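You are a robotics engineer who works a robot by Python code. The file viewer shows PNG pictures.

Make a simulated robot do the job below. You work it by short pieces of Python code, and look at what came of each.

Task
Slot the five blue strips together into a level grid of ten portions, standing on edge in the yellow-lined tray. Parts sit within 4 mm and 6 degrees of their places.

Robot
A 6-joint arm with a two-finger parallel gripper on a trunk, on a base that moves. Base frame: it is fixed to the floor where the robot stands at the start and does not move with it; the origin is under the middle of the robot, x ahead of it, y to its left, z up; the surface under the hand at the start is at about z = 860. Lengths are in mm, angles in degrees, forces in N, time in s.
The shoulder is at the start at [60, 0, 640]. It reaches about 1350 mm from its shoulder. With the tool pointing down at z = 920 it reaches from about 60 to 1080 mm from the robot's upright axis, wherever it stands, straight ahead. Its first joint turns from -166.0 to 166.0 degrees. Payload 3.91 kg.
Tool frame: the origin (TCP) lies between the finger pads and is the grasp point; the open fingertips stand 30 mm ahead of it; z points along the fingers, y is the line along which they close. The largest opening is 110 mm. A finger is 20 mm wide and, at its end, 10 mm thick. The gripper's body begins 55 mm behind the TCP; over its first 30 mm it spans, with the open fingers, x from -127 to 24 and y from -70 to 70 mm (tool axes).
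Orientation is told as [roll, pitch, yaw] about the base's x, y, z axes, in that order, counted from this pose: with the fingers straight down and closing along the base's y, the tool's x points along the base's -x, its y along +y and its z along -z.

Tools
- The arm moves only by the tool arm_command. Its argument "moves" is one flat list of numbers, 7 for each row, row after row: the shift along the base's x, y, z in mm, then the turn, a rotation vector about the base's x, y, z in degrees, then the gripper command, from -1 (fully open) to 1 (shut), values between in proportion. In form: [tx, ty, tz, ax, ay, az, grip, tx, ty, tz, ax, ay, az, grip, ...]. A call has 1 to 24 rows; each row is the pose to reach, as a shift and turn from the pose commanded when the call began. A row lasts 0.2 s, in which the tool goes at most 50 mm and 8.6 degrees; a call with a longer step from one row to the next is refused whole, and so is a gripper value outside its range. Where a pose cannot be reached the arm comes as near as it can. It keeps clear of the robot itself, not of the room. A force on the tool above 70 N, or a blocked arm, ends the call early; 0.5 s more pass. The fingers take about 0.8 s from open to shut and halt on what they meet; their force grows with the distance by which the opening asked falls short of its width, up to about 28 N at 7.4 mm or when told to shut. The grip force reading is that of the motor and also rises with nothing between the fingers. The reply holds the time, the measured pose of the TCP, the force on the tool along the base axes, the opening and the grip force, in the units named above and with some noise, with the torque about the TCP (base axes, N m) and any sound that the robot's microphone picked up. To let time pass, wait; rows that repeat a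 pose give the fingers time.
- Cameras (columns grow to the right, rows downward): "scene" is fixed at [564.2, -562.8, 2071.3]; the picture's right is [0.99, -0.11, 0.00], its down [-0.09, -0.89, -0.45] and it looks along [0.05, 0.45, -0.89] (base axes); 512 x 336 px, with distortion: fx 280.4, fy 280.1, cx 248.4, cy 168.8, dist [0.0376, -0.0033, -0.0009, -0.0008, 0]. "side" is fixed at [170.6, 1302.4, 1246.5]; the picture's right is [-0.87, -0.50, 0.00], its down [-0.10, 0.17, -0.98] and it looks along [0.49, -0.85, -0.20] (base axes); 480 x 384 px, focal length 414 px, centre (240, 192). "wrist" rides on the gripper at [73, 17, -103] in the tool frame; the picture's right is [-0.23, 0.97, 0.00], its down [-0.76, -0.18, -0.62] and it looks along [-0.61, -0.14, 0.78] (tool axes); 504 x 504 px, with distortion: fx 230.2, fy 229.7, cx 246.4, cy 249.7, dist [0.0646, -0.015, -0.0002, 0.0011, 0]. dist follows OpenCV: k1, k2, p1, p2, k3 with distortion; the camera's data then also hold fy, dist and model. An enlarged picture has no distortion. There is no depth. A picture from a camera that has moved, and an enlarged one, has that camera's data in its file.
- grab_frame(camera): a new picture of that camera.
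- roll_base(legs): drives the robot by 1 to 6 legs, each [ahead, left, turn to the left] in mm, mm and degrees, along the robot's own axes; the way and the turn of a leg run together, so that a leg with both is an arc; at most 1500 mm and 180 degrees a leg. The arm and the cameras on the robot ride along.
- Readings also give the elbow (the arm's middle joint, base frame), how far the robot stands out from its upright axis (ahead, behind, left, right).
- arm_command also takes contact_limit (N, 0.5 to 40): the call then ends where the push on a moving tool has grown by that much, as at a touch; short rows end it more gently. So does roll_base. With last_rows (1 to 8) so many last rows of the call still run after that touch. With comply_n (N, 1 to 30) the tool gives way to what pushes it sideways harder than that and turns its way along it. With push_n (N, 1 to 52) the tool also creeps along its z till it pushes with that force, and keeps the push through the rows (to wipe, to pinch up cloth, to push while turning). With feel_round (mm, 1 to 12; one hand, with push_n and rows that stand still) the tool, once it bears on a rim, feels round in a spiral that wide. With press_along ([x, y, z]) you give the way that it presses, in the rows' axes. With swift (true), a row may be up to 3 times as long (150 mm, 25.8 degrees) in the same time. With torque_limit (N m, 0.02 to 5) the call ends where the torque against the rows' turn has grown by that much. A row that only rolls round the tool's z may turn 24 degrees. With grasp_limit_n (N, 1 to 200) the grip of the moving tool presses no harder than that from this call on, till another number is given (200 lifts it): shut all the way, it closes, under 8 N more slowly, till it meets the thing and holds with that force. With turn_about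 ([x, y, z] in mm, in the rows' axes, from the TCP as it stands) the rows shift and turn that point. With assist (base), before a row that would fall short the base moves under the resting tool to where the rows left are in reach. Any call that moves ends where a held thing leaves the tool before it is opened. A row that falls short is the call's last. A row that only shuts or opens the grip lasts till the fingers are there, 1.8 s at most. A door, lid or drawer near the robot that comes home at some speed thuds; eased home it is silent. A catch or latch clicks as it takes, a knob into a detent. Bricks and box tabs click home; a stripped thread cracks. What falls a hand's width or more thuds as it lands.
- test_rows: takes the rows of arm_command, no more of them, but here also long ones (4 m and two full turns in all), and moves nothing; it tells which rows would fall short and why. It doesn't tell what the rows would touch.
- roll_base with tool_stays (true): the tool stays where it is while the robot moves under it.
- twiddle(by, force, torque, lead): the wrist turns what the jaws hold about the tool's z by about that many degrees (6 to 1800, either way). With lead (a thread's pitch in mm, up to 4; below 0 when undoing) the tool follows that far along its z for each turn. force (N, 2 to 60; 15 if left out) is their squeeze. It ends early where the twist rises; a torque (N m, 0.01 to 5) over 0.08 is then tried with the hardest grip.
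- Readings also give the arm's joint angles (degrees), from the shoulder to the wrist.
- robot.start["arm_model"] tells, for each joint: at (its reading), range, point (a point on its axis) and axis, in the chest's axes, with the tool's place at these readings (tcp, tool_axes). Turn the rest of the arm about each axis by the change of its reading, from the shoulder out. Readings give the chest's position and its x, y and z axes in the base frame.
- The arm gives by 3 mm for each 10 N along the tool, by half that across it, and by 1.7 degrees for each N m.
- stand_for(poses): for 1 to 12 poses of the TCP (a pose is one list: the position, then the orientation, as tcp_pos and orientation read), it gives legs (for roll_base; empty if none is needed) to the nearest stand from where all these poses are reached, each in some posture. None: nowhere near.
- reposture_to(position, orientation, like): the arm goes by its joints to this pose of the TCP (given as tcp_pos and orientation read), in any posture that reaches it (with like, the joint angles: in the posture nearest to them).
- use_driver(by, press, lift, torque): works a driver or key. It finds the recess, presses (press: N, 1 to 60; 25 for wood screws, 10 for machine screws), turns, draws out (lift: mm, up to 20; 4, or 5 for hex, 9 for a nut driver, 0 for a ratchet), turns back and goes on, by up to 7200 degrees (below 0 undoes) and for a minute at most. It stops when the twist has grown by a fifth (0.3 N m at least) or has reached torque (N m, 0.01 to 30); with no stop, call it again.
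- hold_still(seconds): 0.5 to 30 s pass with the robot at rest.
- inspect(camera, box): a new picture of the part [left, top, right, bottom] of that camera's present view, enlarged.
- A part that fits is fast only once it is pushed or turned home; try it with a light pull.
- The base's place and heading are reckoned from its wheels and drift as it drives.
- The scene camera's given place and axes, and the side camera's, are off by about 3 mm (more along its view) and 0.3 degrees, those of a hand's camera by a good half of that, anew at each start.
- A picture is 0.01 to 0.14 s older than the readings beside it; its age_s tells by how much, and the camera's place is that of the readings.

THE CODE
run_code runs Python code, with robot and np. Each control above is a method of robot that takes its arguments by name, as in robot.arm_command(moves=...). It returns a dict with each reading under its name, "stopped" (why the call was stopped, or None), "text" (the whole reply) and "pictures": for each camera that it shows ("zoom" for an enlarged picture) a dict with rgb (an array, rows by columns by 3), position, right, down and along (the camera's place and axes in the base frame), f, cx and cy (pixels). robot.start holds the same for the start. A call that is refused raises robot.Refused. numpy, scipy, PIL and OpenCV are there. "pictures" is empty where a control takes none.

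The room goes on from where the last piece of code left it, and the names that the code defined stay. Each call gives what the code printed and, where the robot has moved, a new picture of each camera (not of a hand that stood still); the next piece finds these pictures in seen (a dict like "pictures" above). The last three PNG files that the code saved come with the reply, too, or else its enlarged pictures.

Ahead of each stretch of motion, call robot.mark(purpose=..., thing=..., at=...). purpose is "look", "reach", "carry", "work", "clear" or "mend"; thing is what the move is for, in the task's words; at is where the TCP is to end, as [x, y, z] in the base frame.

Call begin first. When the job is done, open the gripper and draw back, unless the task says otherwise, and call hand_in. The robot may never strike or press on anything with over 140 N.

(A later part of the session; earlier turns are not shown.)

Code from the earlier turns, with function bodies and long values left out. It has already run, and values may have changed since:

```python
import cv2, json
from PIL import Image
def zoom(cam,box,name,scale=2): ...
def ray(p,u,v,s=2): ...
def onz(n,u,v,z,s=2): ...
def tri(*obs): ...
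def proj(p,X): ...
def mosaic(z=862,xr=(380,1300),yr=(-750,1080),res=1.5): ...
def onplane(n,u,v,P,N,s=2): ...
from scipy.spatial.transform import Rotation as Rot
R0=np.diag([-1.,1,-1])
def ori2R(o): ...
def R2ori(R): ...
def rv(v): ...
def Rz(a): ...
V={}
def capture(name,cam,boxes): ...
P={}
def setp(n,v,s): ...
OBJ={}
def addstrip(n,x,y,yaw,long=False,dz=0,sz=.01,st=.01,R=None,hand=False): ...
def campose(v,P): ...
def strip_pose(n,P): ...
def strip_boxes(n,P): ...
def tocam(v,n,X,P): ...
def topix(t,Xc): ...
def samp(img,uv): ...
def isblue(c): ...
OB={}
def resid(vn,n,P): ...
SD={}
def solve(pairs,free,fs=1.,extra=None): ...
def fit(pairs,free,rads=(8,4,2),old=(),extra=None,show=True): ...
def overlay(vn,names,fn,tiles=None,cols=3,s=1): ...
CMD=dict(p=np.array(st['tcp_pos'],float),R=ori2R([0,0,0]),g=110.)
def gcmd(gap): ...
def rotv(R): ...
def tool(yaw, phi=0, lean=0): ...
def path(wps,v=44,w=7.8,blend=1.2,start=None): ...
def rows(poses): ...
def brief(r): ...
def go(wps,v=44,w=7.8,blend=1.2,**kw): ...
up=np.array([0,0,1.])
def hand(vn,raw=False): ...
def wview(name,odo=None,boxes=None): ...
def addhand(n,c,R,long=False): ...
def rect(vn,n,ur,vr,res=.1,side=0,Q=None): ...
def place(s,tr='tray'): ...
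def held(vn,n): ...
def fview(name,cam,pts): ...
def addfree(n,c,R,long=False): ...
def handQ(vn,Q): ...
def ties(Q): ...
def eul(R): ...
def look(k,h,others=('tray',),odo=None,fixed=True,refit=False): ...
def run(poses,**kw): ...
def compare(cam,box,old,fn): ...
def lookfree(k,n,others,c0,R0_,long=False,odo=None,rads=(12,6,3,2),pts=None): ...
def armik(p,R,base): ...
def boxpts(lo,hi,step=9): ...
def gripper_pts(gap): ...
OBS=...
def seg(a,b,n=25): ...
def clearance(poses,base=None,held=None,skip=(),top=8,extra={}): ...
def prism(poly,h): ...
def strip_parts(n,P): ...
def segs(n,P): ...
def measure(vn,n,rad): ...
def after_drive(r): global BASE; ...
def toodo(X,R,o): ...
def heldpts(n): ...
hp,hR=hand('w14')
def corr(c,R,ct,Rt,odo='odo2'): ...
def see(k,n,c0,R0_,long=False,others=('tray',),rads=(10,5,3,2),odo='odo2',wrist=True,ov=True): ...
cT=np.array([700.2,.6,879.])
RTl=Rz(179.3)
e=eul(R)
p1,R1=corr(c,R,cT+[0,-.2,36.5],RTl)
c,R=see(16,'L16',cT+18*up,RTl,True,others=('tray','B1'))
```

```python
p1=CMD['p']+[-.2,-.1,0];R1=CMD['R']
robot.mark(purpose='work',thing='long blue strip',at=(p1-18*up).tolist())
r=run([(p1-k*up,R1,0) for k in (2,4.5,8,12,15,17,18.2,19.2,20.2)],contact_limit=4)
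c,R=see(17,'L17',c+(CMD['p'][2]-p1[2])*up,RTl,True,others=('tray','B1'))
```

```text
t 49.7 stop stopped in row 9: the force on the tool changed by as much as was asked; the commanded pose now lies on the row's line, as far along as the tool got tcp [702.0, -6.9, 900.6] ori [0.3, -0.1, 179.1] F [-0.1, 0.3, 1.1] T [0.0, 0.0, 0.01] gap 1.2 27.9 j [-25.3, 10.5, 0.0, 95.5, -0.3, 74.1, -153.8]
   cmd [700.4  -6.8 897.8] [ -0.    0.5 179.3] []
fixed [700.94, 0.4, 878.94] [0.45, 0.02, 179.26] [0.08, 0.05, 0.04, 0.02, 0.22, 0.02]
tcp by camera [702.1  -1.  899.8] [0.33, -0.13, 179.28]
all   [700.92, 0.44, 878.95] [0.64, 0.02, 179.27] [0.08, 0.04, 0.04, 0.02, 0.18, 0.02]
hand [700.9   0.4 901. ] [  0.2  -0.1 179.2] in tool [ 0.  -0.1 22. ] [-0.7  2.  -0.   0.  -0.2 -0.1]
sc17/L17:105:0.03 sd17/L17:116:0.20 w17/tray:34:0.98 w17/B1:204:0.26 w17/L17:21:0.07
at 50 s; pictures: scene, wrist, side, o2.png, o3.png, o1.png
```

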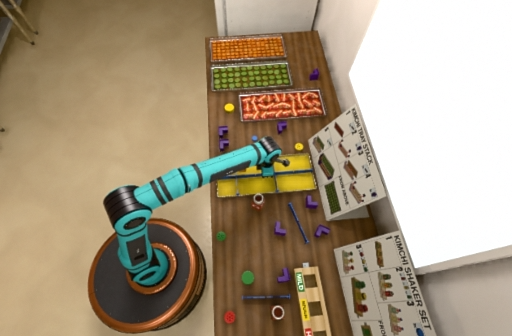

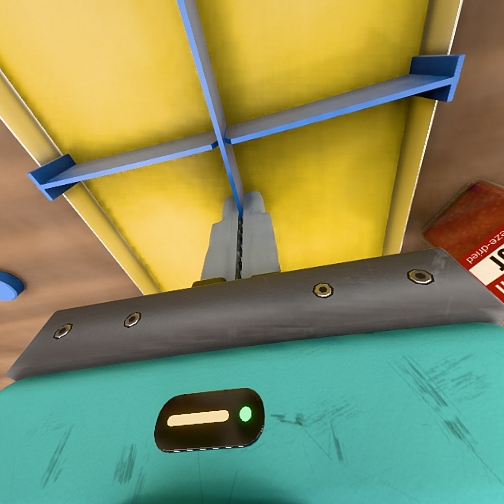

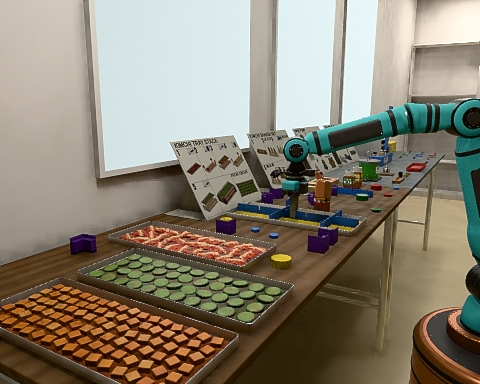

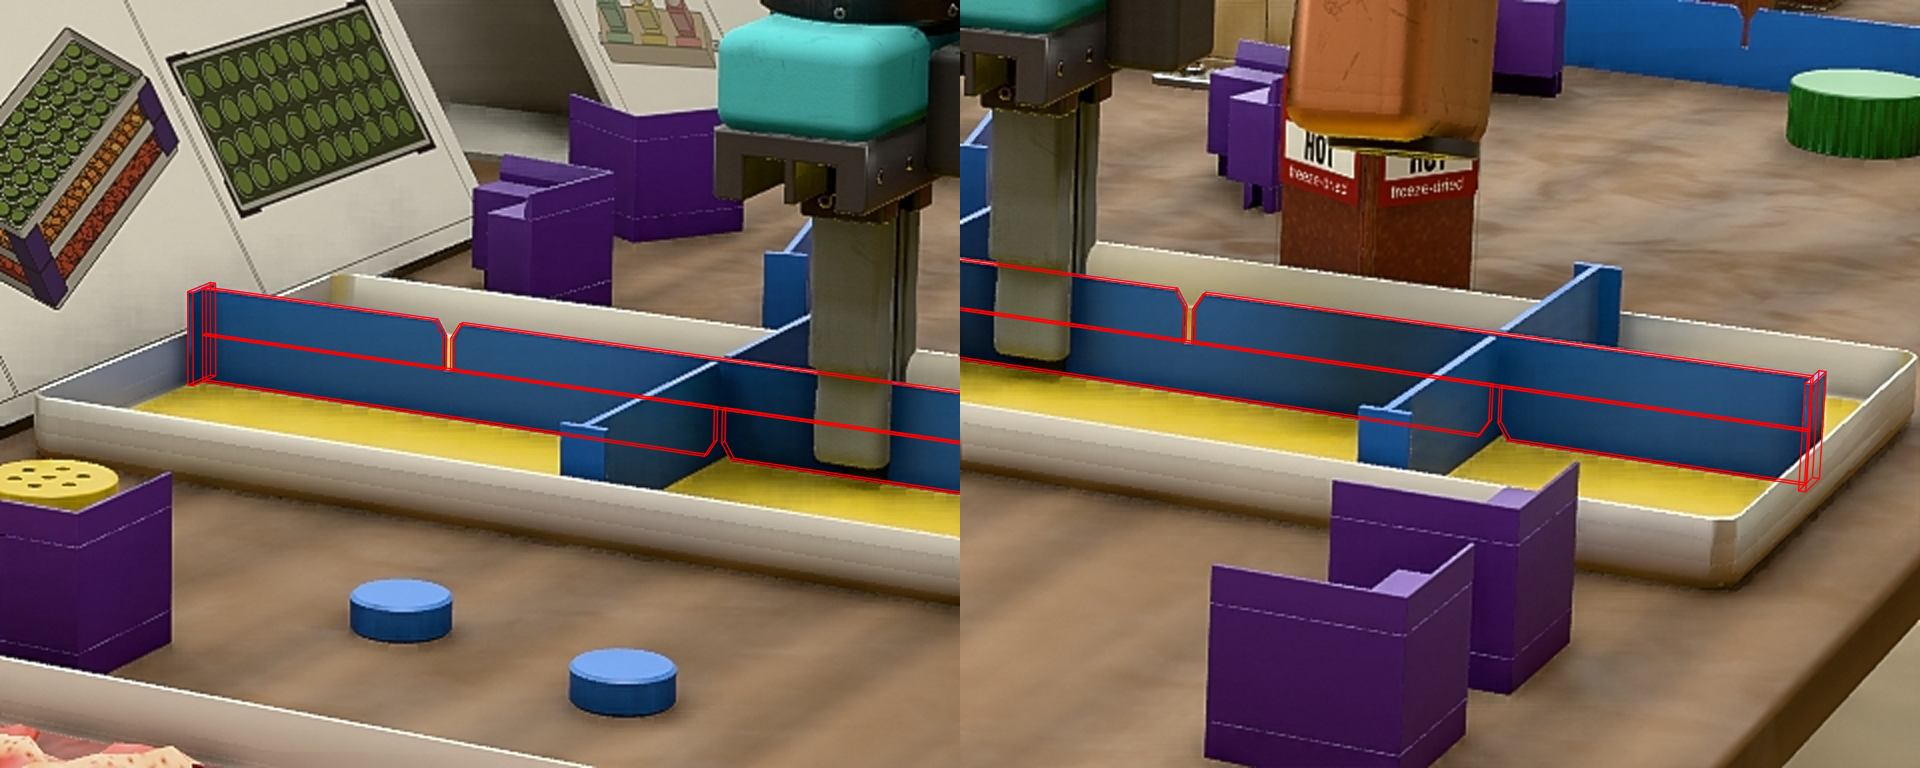

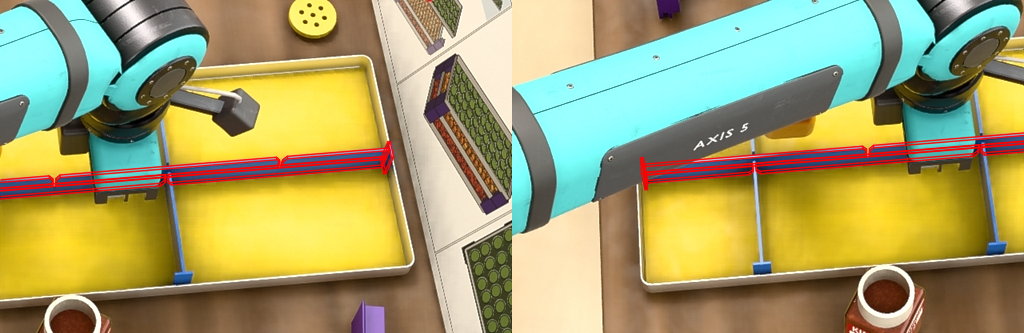

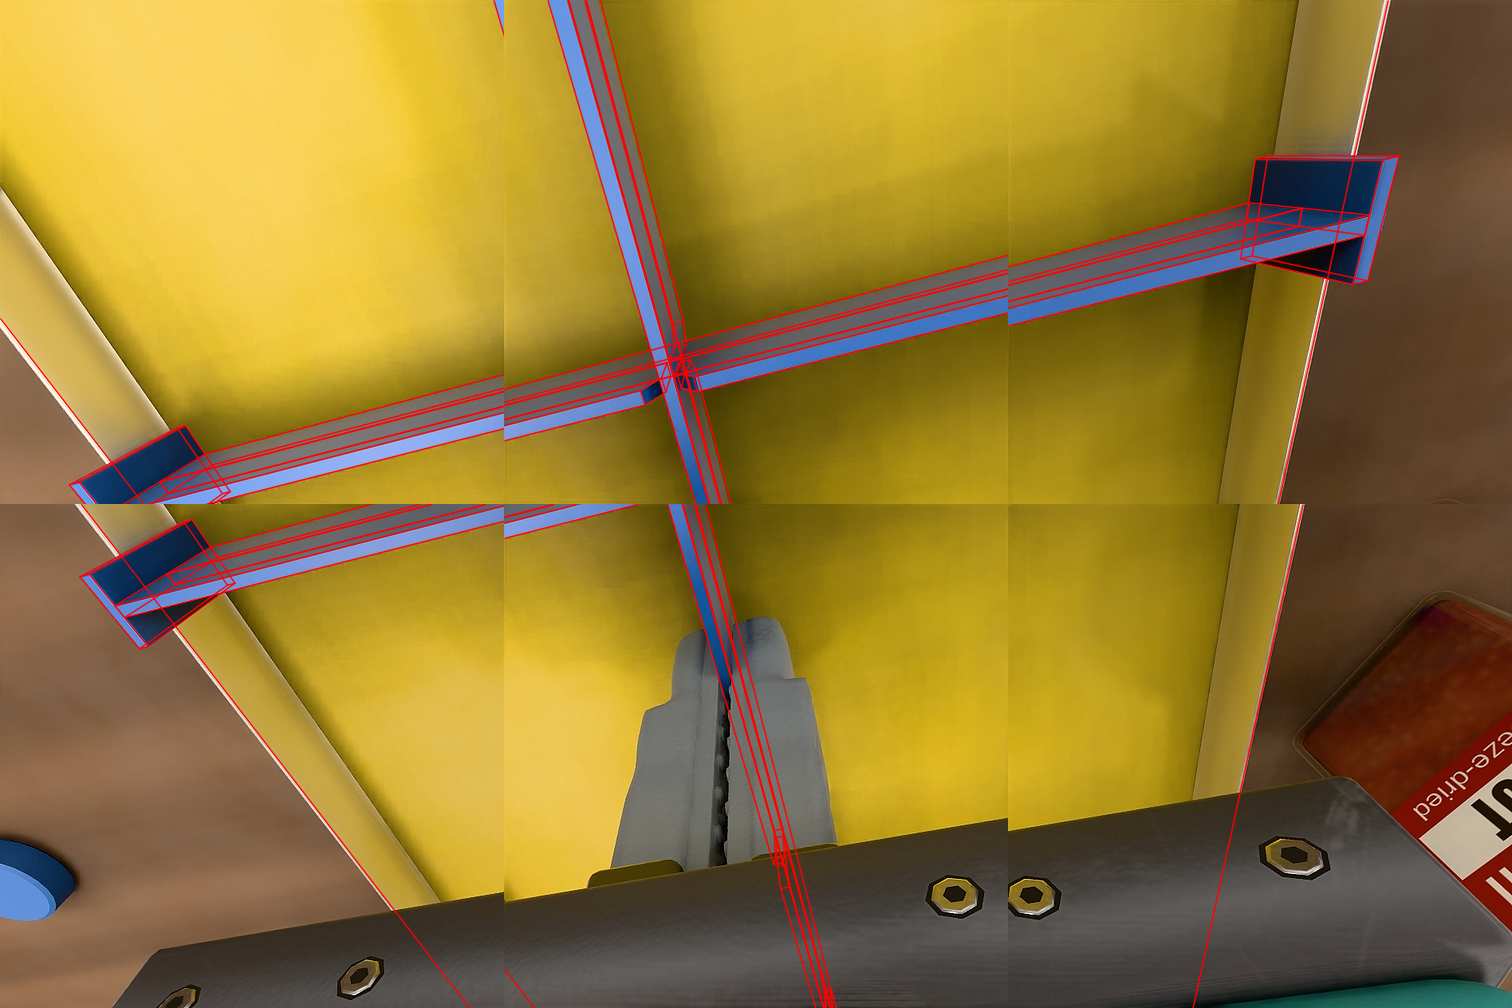

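```python
Ry=lambda a:rv([0,a,0])
def grasp1(c,yaw): return c+Rz(yaw)@[-57,0,21.5],tool(yaw,30)
def stand1(c,yaw): return c+Rz(yaw)@[21.5,0,57],tool(yaw,-60)
def grasp2(c,yaw): return c+Rz(yaw)@[-22.5,0,30],tool(yaw,75)
def final2(c,yaw): return c+Rz(yaw)@[30,0,22.5],tool(yaw,-15)
SP=boxpts([-91,-7,-15],[91,7,15])
p,R_=grasp1(np.zeros(3),0); H1=(SP-p)@R_
p,R_=final2(np.zeros(3),0); H2=(SP-p)@R_
OBS['grid']=([474,-92,860],[926,95,895])
cC=strip_pose('C',P)[0];yC=P['C'][3];cD=strip_pose('D',P)[0];yD=P['D'][3]
print('rack top',tri(('c3',832,9),('st2',211,90)),' purple top',tri(('c2',722,347),('st1',828,95)))
EX={'D':([544,-533,860],[727,-504,890])}
print('C');clearance([(*grasp1(cC,yC),26)],top=5)
print('D');clearance([(*grasp1(cD,yD),26)],top=5)
for S,y in(([595,-310,951],90),([590,-320,951],92),([600,-330,951],90)):
    S=np.array(S,float);print(S,y);clearance([(*stand1(S,y),0),(*grasp2(S,y),40)],top=6,extra=EX)
for s in(-44.4,136):
    c_=place(s)[0]+879*up; clearance([(*final2(c_,89.2),16)],skip=(('fing','grid'),('fing','ytray')),top=6)
```

```text
rack top (array([ 773.7, -424.5,  898.7]), array([13.7, 13.7]))  purple top (array([ 879. , -276.5,  921.1]), array([17.7, 17.7]))
C
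joints [   6.9   20.1   85.9   28.    86.1 -115.6] [   6.9   20.1   85.9   28.    86.1 -115.6] max step 
   [('fing', 'tabA', 5, 0), ('cam', 'rack', 18, 0), ('fing', 'p3', 21, 0), ('body', 'p3', 35, 0), ('fing', 'p1', 37, 0)]
D
joints [ 26.5 -11.5 122.7  16.3  41.9 -31.6] [ 26.5 -11.5 122.7  16.3  41.9 -31.6] max step 
   [('fing', 'tabA', 5, 0), ('fing', 'gcap', 20, 0), ('orange', 'mild', 30, 0), ('fing', 'mild', 48, 0), ('body', 'gcap', 59, 0)]
[ 595. -310.  951.] 90
joints [ -20.3   -2.3  110.   -55.2   97.4 -121.9] [ 23.4   1.3 114.5  65.6 103.7 -64.6] max step [ 43.7   3.6   4.4 120.7   6.3  57.3]
   [('orange', 'hot', -22, 0), ('cam', 'gcap', 22, 1), ('cam', 'D', 28, 1), ('wrist', 'mild', 42, 1), ('cam', 'tabA', 44, 1), ('neck', 'mild', 61, 1)]
[ 590. -320.  951.] 92
joints [ -19.7   -3.8  111.5  -56.1   95.4 -122.9] [ 24.2   1.9 113.8  64.1 106.  -65.9] max step [ 43.9   5.6   2.3 120.2  10.6  57. ]
   [('orange', 'hot', -12, 0), ('cam', 'gcap', 22, 1), ('cam', 'D', 25, 1), ('wrist', 'mild', 40, 1), ('cam', 'tabA', 44, 1), ('neck', 'mild', 54, 1)]
[ 600. -330.  951.] 90
joints [ -18.1   -2.5  110.2  -56.    95.8 -122.4] [ 25.    2.5 113.1  64.7 105.1 -65.7] max step [ 43.1   5.    2.9 120.7   9.3  56.7]
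   [('orange', 'hot', -13, 0), ('cam', 'D', 22, 1), ('cam', 'gcap', 23, 1), ('wrist', 'mild', 38, 1), ('cam', 'tabA', 44, 1), ('neck', 'mild', 46, 1)]
joints [-33.7  11.5  95.  -12.5  82.2 -53.2] [-33.7  11.5  95.  -12.5  82.2 -53.2] max step 
   [('fing', 'tabA', 10, 0), ('orange', 'grid', 43, 0), ('orange', 'ytray', 53, 0), ('orange', 'tabA', 57, 0), ('orange', 'd1', 58, 0), ('body', 'grid', 60, 0)]
joints [-26.9  26.8  73.  -13.3  87.2 -61.2] [-26.9  26.8  73.  -13.3  87.2 -61.2] max step 
   [('fing', 'tabA', 10, 0), ('orange', 'grid', 41, 0), ('orange', 'ylid', 47, 0), ('orange', 'd2', 51, 0), ('orange', 'ytray', 52, 0), ('orange', 'tabA', 57, 0)]
at 50 s; pictures: none, as the robot has not moved
```

```python
OBS['rack'][1][2]=897
for S,y in(([575,-345,951],92),([580,-360,951],90),([590,-370,951],88),([570,-335,951],94),([560,-340,951],90),([600,-375,951],88),([575,-365,951],88)):
    S=np.array(S,float);print(S,y);clearance([(*stand1(S,y),0),(*grasp2(S,y),40)],top=6,extra=EX)
# check the gripper model against the side picture
p=zoom('side',[250,130,370,226],'o1'); im=np.array(Image.open('o1.png')); hp,hR=hand('w17')
v=dict(cam='side',name='x',pos=V['sd0']['pos'],R=V['sd0']['R'])
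for n,X in gripper_pts(2).items():
    for q in topix(p,tocam(v,'tray',X@hR.T+hp,P))*2: cv2.circle(im,(int(q[0]),int(q[1])),1,(255,0,0),-1)
Image.fromarray(im).save('o1.png')
```

```text
[ 575. -345.  951.] 92
joints [ -17.6   -5.9  113.6  -56.8   93.8 -124.2] [ 27.1   1.6 114.1  62.5 108.3 -67. ] max step [ 44.7   7.5   0.5 119.3  14.6  57.2]
   [('orange', 'hot', 4, 0), ('cam', 'D', 18, 1), ('cam', 'gcap', 29, 1), ('cam', 'tabA', 44, 1), ('neck', 'mild', 51, 1), ('wrist', 'mild', 54, 1)]
[ 580. -360.  951.] 90
joints [ -15.7   -5.2  112.9  -56.8   93.8 -123.9] [ 28.5   2.1 113.6  62.8 107.9 -67. ] max step [ 44.2   7.3   0.7 119.6  14.1  56.9]
   [('orange', 'hot', -3, 0), ('cam', 'D', 14, 1), ('cam', 'gcap', 41, 1), ('cam', 'tabA', 44, 1), ('neck', 'mild', 49, 1), ('cam', 'rlid', 52, 1)]
[ 590. -370.  951.] 88
joints [ -14.2   -3.8  111.6  -56.6   94.2 -123.3] [ 29.3   2.7 112.9  63.5 107.  -66.7] max step [ 43.5   6.6   1.3 120.2  12.7  56.6]
   [('orange', 'hot', 4, 0), ('cam', 'D', 14, 1), ('cam', 'tabA', 44, 1), ('neck', 'mild', 45, 1), ('cam', 'gcap', 49, 1), ('body', 'mild', 49, 1)]
[ 570. -335.  951.] 94
joints [ -19.1   -6.7  114.3  -57.    93.3 -124.6] [ 26.    1.4 114.4  61.9 109.1 -67.4] max step [ 45.1   8.1   0.1 118.9  15.7  57.3]
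   [('orange', 'hot', 14, 0), ('cam', 'D', 20, 1), ('cam', 'gcap', 24, 1), ('cam', 'tabA', 44, 1), ('wrist', 'mild', 53, 1), ('neck', 'mild', 54, 1)]
[ 560. -340.  951.] 90
joints [ -18.4   -6.5  114.2  -55.8   96.  -123.8] [ 27.7  -0.5 116.4  63.2 107.2 -65.6] max step [ 46.2   6.    2.2 119.   11.1  58.2]
   [('orange', 'hot', 13, 0), ('cam', 'D', 20, 1), ('cam', 'gcap', 26, 1), ('cam', 'tabA', 44, 1), ('cam', 'rlid', 53, 1), ('orange', 'glid', 63, 0)]
[ 600. -375.  951.] 88
joints [ -13.4   -3.   110.7  -56.9   93.6 -123.1] [ 29.2   3.7 111.7  63.6 107.  -67.1] max step [ 42.6   6.8   0.9 120.5  13.4  56. ]
   [('orange', 'hot', 9, 0), ('cam', 'D', 14, 1), ('neck', 'mild', 36, 1), ('body', 'mild', 44, 1), ('cam', 'tabA', 44, 1), ('wrist', 'mild', 48, 1)]
[ 575. -365.  951.] 88
joints [ -15.1   -5.1  112.9  -56.3   94.9 -123.6] [ 29.6   1.3 114.5  63.3 107.1 -66.2] max step [ 44.7   6.4   1.6 119.6  12.2  57.3]
   [('orange', 'hot', 0, 0), ('cam', 'D', 14, 1), ('cam', 'tabA', 44, 1), ('cam', 'gcap', 45, 1), ('cam', 'rlid', 46, 1), ('neck', 'mild', 57, 1)]
o1 4.00 times; it has an f, cx and cy of its own (384, 480, 3) 1656.4 -40.0 248.0
at 50 s; pictures: o1.png
```

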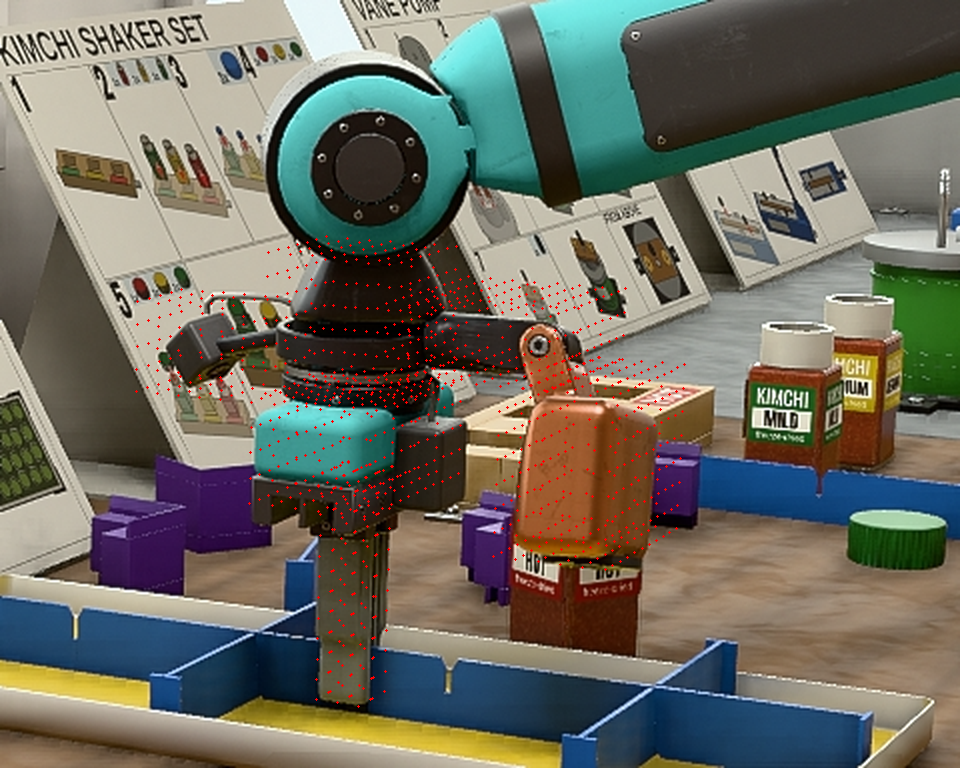

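```python
S0=np.array([570,-335,951.]);yS=93.5
def cmdof(p,R,bias=(0,1.5,2.5)):
    p,R=toodo(p,R,'odo2'); return p-bias,R
gp,gR=cmdof(*grasp1(cC,yC))
p0=CMD['p'].copy();Rn=CMD['R']
robot.mark(purpose='clear',thing='long blue strip',at=p0.tolist())
run([(p0,Rn,16)])
robot.mark(purpose='reach',thing='third short blue strip',at=gp.tolist())
ps=path([(p0+62*up,Rn,24),(gp+95*up,gR,26),(gp+36*up,gR,26)],v=40,blend=.7); clearance(ps,skip=(('fing','grid'),('fing','ytray')))
print(robot.test_rows(moves=rows(ps))['text'])
r=run(ps)
addstrip('Cs',P['C'][0],P['C'][1],yC);OBJ['Cs']['slots']=True
NS=[1.2,1.2,1.0,.1,.1,.1]
wview('w18','odo2'); fit([('w18','Cs')],['n_w18'],rads=(16,8,4,2))
hp,hR=hand('w18'); print(hp,R2ori(hR),grasp1(cC,yC)[0]-hp,rotv(grasp1(cC,yC)[1]@hR.T))
overlay('w18',['Cs'],'o1.png')
fview('sc18','scene',[[600,0,880],[800,0,880]]);fview('sd18','side',[[580,0,880],[820,0,880]])
addstrip('L1',700.9,.44,179.27,True,dz=4,sz=2);OBJ['L1']['slots']=True
fit([(v,n) for v in('sc18','sd18') for n in('A1','B1','L1')],['A1','B1','L1'],rads=(3,2))
```

```text
t 50.3 stop None tcp [702.5, -6.9, 900.1] ori [0.5, 0.3, 178.9] F [-0.6, -0.5, -1.0] T [-0.04, 0.0, 0.0] gap 16.1 0.1 j [-25.3, 10.4, 0.0, 95.6, -0.6, 73.7, -153.7]
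   cmd [700.4  -6.8 897.8] [ -0.    0.5 179.3] ['mean force: [0.12, 0.07, 0.51]']
joints [ -25.4    9.9   79.2   -0.2   74.9 -154.1] [   7.4   19.4   94.3   27.9   93.6 -112.6] max step [3.3 1.2 3.1 2.7 3.7 4.8]
   [('fing', 'tabA', 25, 0), ('fing', 'p3', 27, 14), ('fing', 'hot', 30, 4), ('fing', 'p1', 35, 14), ('body', 'hot', 56, 0), ('orange', 'hot', 61, 0), ('cam', 'rack', 63, 14), ('body', 'p3', 68, 14)]
every row is in reach
t 54.3 stop None tcp [824.3, -307.0, 931.3] ori [0.4, -30.2, 102.9] F [0.1, -0.9, -0.1] T [0.0, -0.01, 0.02] gap 26.0 0.0 j [7.6, 18.9, 0.0, 83.5, 28.0, 89.3, -114.0]
   cmd [ 825.3 -305.9  930. ] [  0.  -30.  103.2] []
tcp by camera [ 828.6 -299.4  932.7] [0.26, -30.22, 103.02]
w18/Cs:129:0.19
n_w18 [2.23, 0.44, 0.14, 0.05, 0.08, 0.08] +- [0.13, 0.15, 0.12, 0.04, 0.03, 0.06]
[ 826.2 -299.2  933.2] [  0.4 -30.2 103. ] [  1.1   0.  -36.8] [-0.1 -0.4  0.3]
sc18/A1:26:0.22 sc18/B1:91:0.25 sc18/L1:116:0.04 sd18/A1:30:0.04 sd18/B1:39:0.04 sd18/L1:120:0.22
A1 [565.84, 2.47, 4.0, 89.12, -0.0, -0.0] +- [0.08, 0.2, 0.11, 0.05, 0.01, 0.01]
B1 [746.0, -0.01, 4.0, 89.18, 0.0, -0.0] +- [0.05, 0.13, 0.09, 0.04, 0.01, 0.01]
L1 [700.85, 0.3, 3.97, 179.25, 0.0, 0.0] +- [0.08, 0.05, 0.04, 0.02, 0.01, 0.01]
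at 54 s; pictures: scene, wrist, side, o1.png
```

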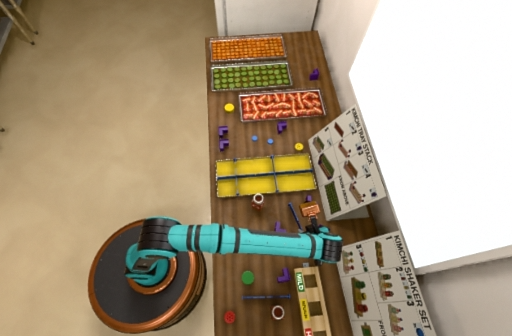

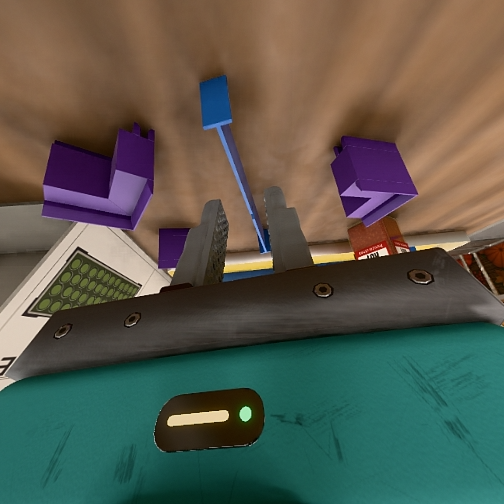

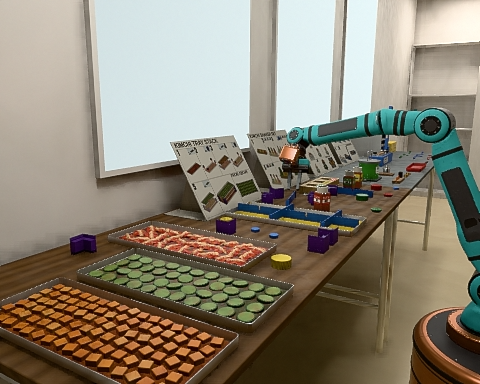

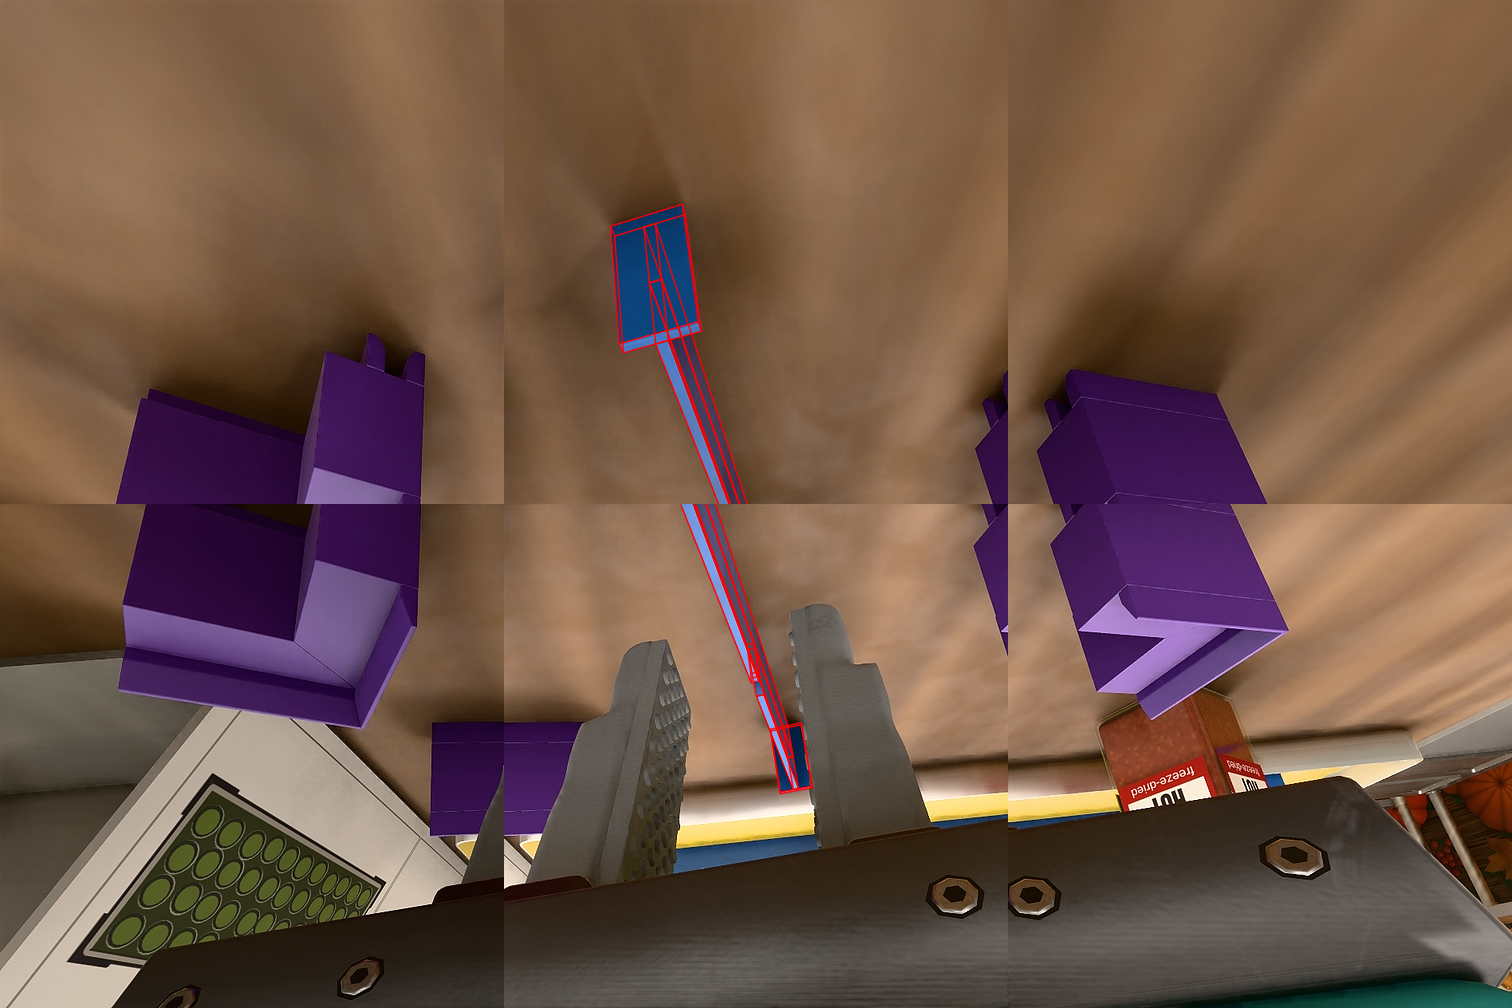

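```python
def toward(hp,hR,tp,tR,gain=1.):
    Q=Rz(-P['odo2'][2]); return CMD['p']+Q@(tp-hp), rv(gain*rotv(Q@tR@hR.T@Q.T))@CMD['R']
p1,R1=toward(hp,hR,*grasp1(cC,yC))
ps=path([(p1,R1,18)],v=20); ps.append((p1,R1,0))
r=run(ps)
c,R=see(19,'C19',cC,Rz(yC),others=(),ov=False)
sp,sR=cmdof(*stand1(S0,yS))
robot.mark(purpose='carry',thing='third short blue strip',at=sp.tolist())
p0=CMD['p'].copy()
ps=path([(p0+62*up,CMD['R'],0),([735,-322,1050],tool(99,-8),0),(sp+50*up+[20,0,0],tool(yS,-52),0),(sp+7*up,sR,0)],v=40,blend=1.0)
clearance(ps,held=H1,extra=EX); t=robot.test_rows(moves=rows(ps))['text'];print(t,len(ps))
```

```text
t 56.0 stop None tcp [826.9, -304.2, 896.4] ori [0.0, -30.2, 103.6] F [-0.1, 0.1, 1.5] T [0.03, 0.0, 0.0] gap 1.3 28.4 j [7.5, 19.6, 0.0, 86.2, 28.0, 86.1, -116.2]
   cmd [ 826.4 -305.9  893.2] [ -0.4 -29.8 103.7] []
fixed [815.15, -243.13, 875.05] [-0.02, -0.03, 103.81] [0.21, 0.23, 0.47, 0.16, 0.34, 0.37]
tcp by camera [ 830.1 -299.4  897.3] [-0.12, -30.08, 103.77]
all   [815.27, -243.15, 874.91] [-0.06, -0.13, 103.91] [0.14, 0.22, 0.27, 0.1, 0.16, 0.12]
hand [ 828.5 -297.7  896.7] [ -0.1 -30.1 103.7] in tool [-37.6  -0.1  47. ] [ 1.5 -0.1  1.9 -0.  -0.   0. ]
sc19/C19:30:0.01 sd19/C19:20:0.03 w19/C19:86:0.03
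joints [ -18.5   -6.9   81.8  -57.    86.3 -115.6] [  7.3  19.7 114.1  27.8  93.8 -67.6] max step [2.7 2.7 5.5 7.5 2.7 5.1]
   [('held', 'tabA', 4, 14), ('orange', 'hot', 9, 13), ('held', 'p1', 10, 7), ('fing', 'tabA', 19, 0), ('fing', 'p3', 35, 0), ('held', 'hot', 41, 6), ('held', 'p3', 42, 0), ('cam', 'rack', 44, 0)]
every row is in reach 15
at 56 s; pictures: scene, wrist, side, 264_zoom.png, 265_zoom.png, 266_zoom.png
```

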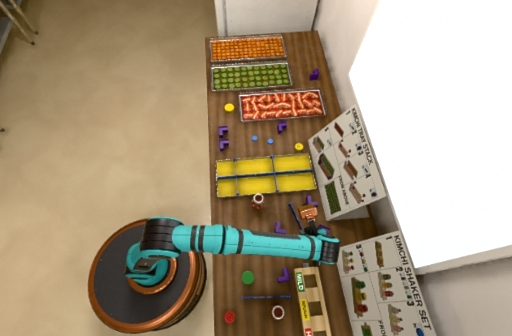

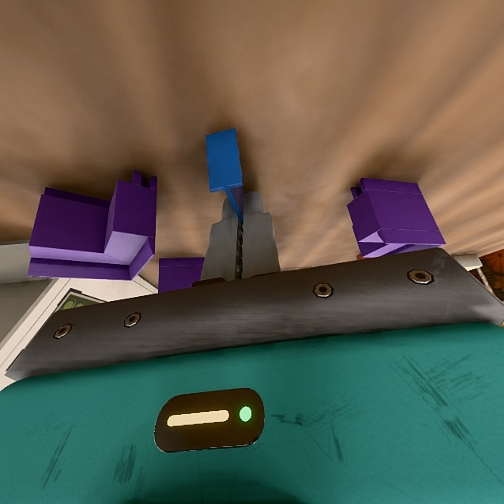

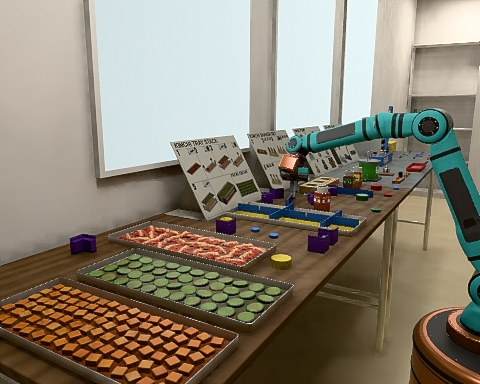

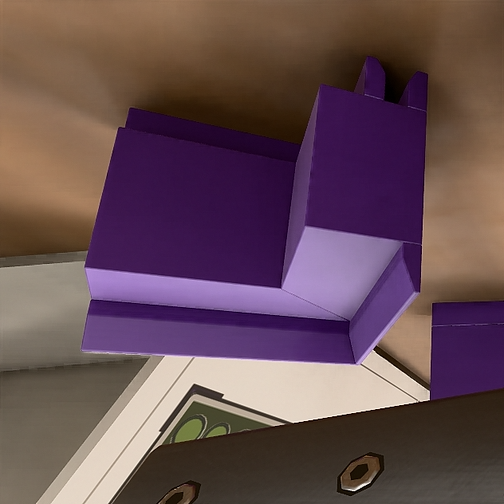

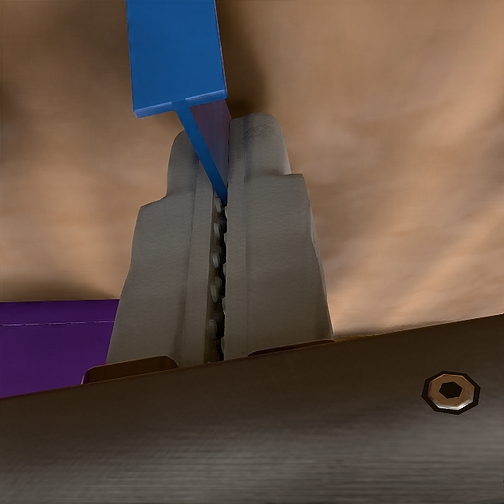

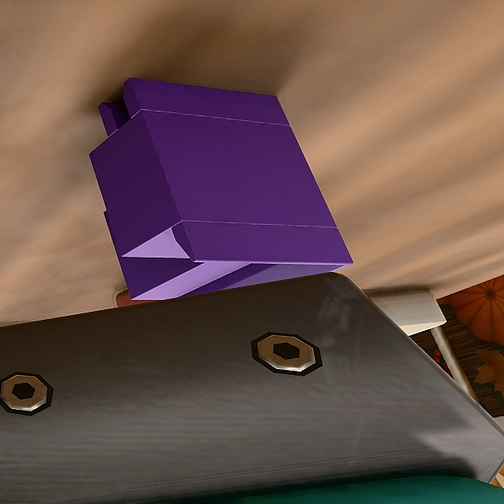

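```python
ps=path([(p0+66*up,CMD['R'],0),([735,-330,1072],tool(99,-8),0),(sp+58*up+[3,-4,0],tool(yS,-52),0),(sp+9*up,sR,0)],v=40,blend=1.0)
clearance(ps,held=H1,extra=EX); t=robot.test_rows(moves=rows(ps))['text'];print(t,len(ps))
assert 'every' in t
r=run(ps)
RS=Rz(yS)@Ry(90)
c,R=see(20,'C20',S0+9*up,RS,others=('Ds',) if 'Ds' in P else (),rads=(14,7,3,2))
print('tilt',np.round(rotv(R@RS.T),2).tolist(),'bottom',c+90.8*R[:,0])
```

```text
joints [ -18.5   -7.8   81.1  -57.    87.2 -115.6] [  7.3  19.7 113.9  27.8  94.  -67.8] max step [2.9 2.9 4.9 7.6 2.9 5.3]
   [('held', 'tabA', 6, 14), ('orange', 'hot', 14, 14), ('fing', 'tabA', 20, 0), ('held', 'p1', 30, 7), ('fing', 'p3', 35, 0), ('held', 'p3', 42, 0), ('cam', 'rack', 44, 0), ('fing', 'p1', 47, 0)]
every row is in reach 15
t 59.6 stop None tcp [569.0, -318.0, 1019.1] ori [0.1, 59.8, 92.8] F [-0.3, 0.2, 0.4] T [0.0, -0.03, 0.05] gap 1.2 28.4 j [-18.4, -7.1, 0.0, 113.5, -56.6, 94.3, -67.9]
   cmd [ 566.6 -318.6 1014.5] [-0.  60.  93.2] []
fixed [570.09, -331.56, 962.36] [-29.17, 89.86, 64.05] [0.05, 0.13, 0.16, 0.27, 0.09, 0.04]
tcp by camera [ 570.  -313.3 1018.6] [-0.01, 59.77, 93.2]
all   [570.09, -331.64, 962.4] [-16.84, 89.78, 76.31] [0.05, 0.14, 0.17, 0.13, 0.08, 0.04]
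hand [ 568.4 -310.  1018.5] [ 0.  59.8 93.2] in tool [-37.6  -0.5  47. ] [ 1.7  3.  -1.4  0.   0.  -0. ]
sc20/C20:61:0.23 sd20/C20:26:0.23 w20/C20:68:0.15
tilt [0.21, -0.05, -0.35] bottom [ 570.2 -331.3  871.6]
at 60 s; pictures: scene, wrist, side, o2.png, o3.png, o1.png
```

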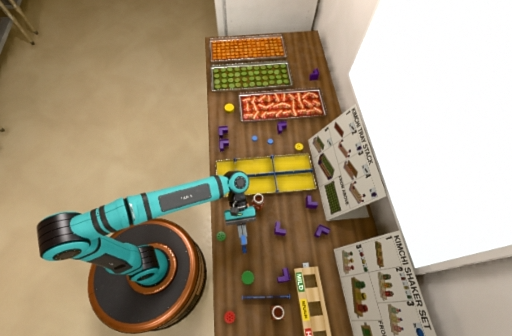

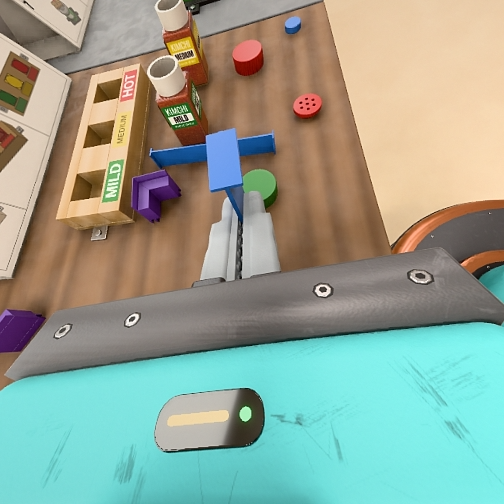

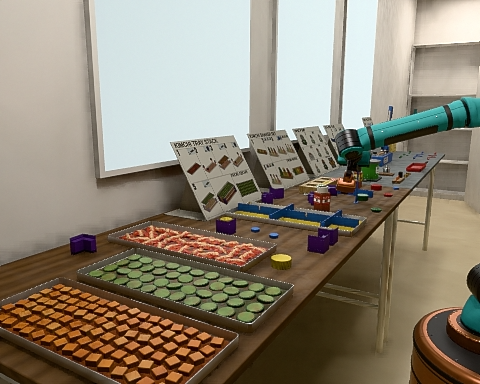

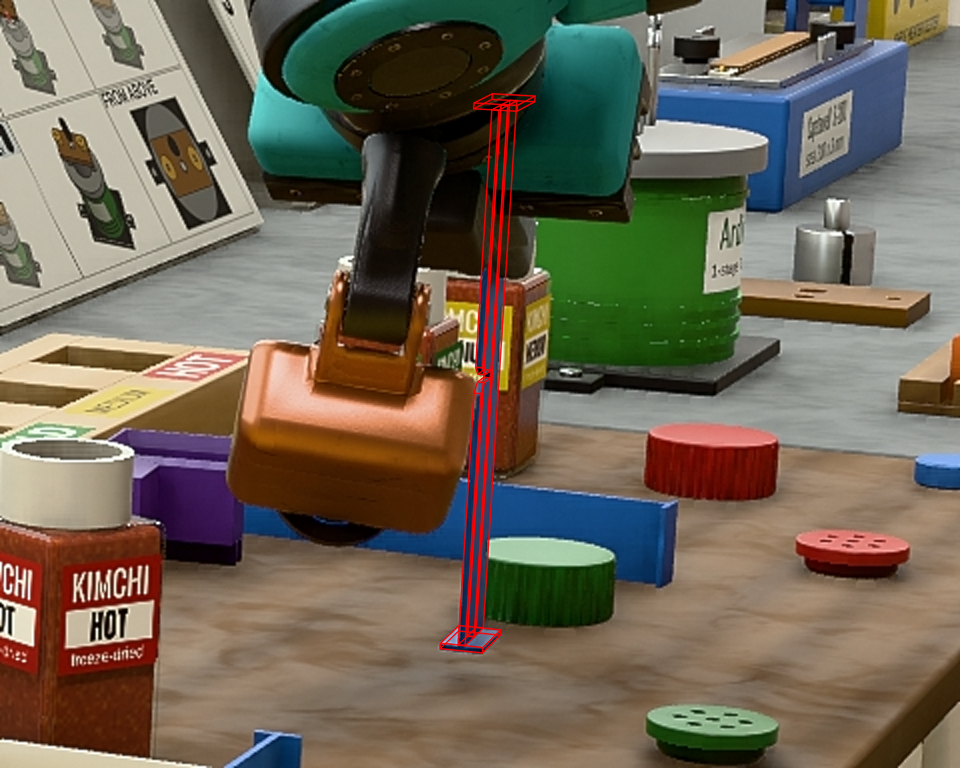

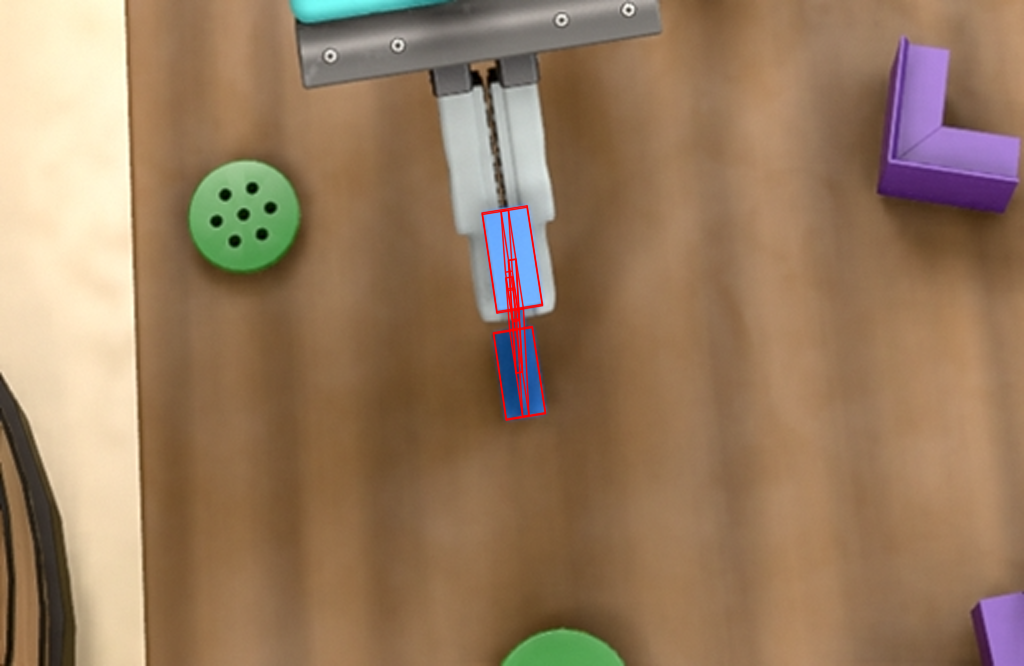

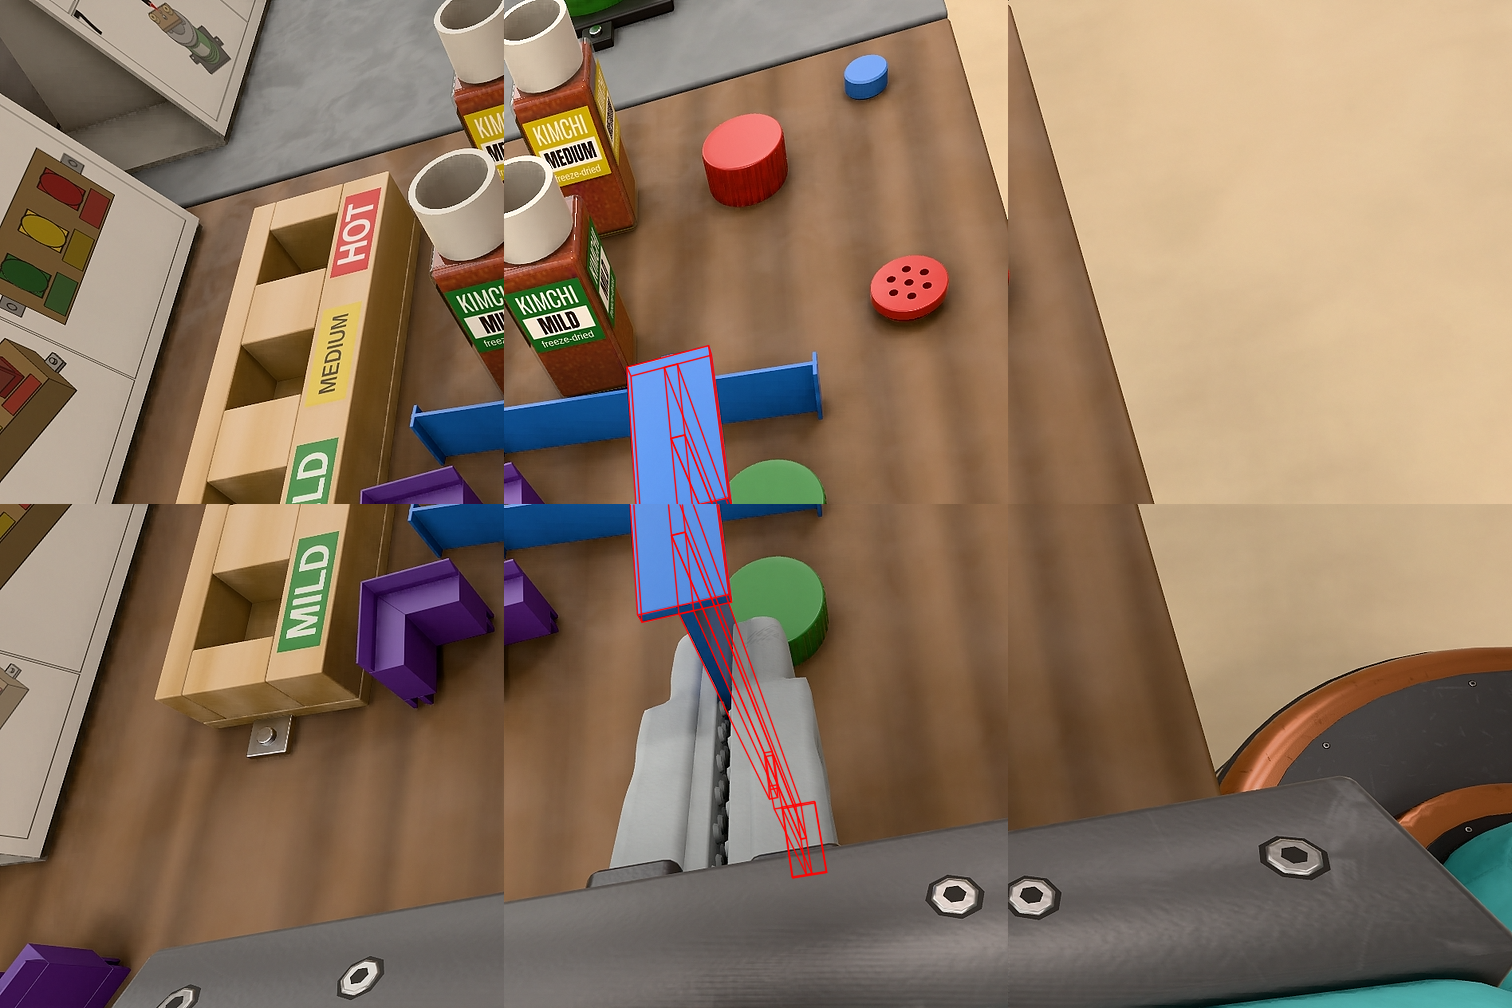

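```python
OBS['medium']=([655,-760,860],[725,-680,961]);OBS['rcap']=([545,-740,860],[615,-665,884])
p1=CMD['p'].copy();R1=CMD['R']
r=run([(p1-k*up,R1,0) for k in (4,8,10,11,11.7,12.4,13.1,13.8)],contact_limit=2)
c,R=see(21,'C21',np.array([c[0],c[1],951]),RS,wrist=False,ov=True)
print('tilt',np.round(rotv(R@RS.T),2).tolist(),'bottom',c+90.8*R[:,0])
```

```text
t 61.2 stop stopped in row 6: the force on the tool changed by as much as was asked; the commanded pose now lies on the row's line, as far along as the tool got tcp [568.2, -317.7, 1006.9] ori [0.0, 59.6, 92.8] F [0.0, 0.1, 0.2] T [0.02, -0.01, 0.03] gap 1.2 28.0 j [-18.4, -6.8, 0.0, 114.5, -56.5, 93.7, -66.9]
   cmd [ 566.6 -318.6 1002.3] [-0.  60.  93.2] []
fixed [569.93, -330.99, 951.01] [-7.53, 89.79, 85.74] [0.05, 0.14, 0.2, 0.28, 0.09, 0.04]
sc21/C21:58:0.24 sd21/C21:24:0.25
tilt [0.21, -0.02, -0.24] bottom [ 570.  -330.6  860.2]
at 61 s; pictures: scene, wrist, side, o2.png, o3.png
```

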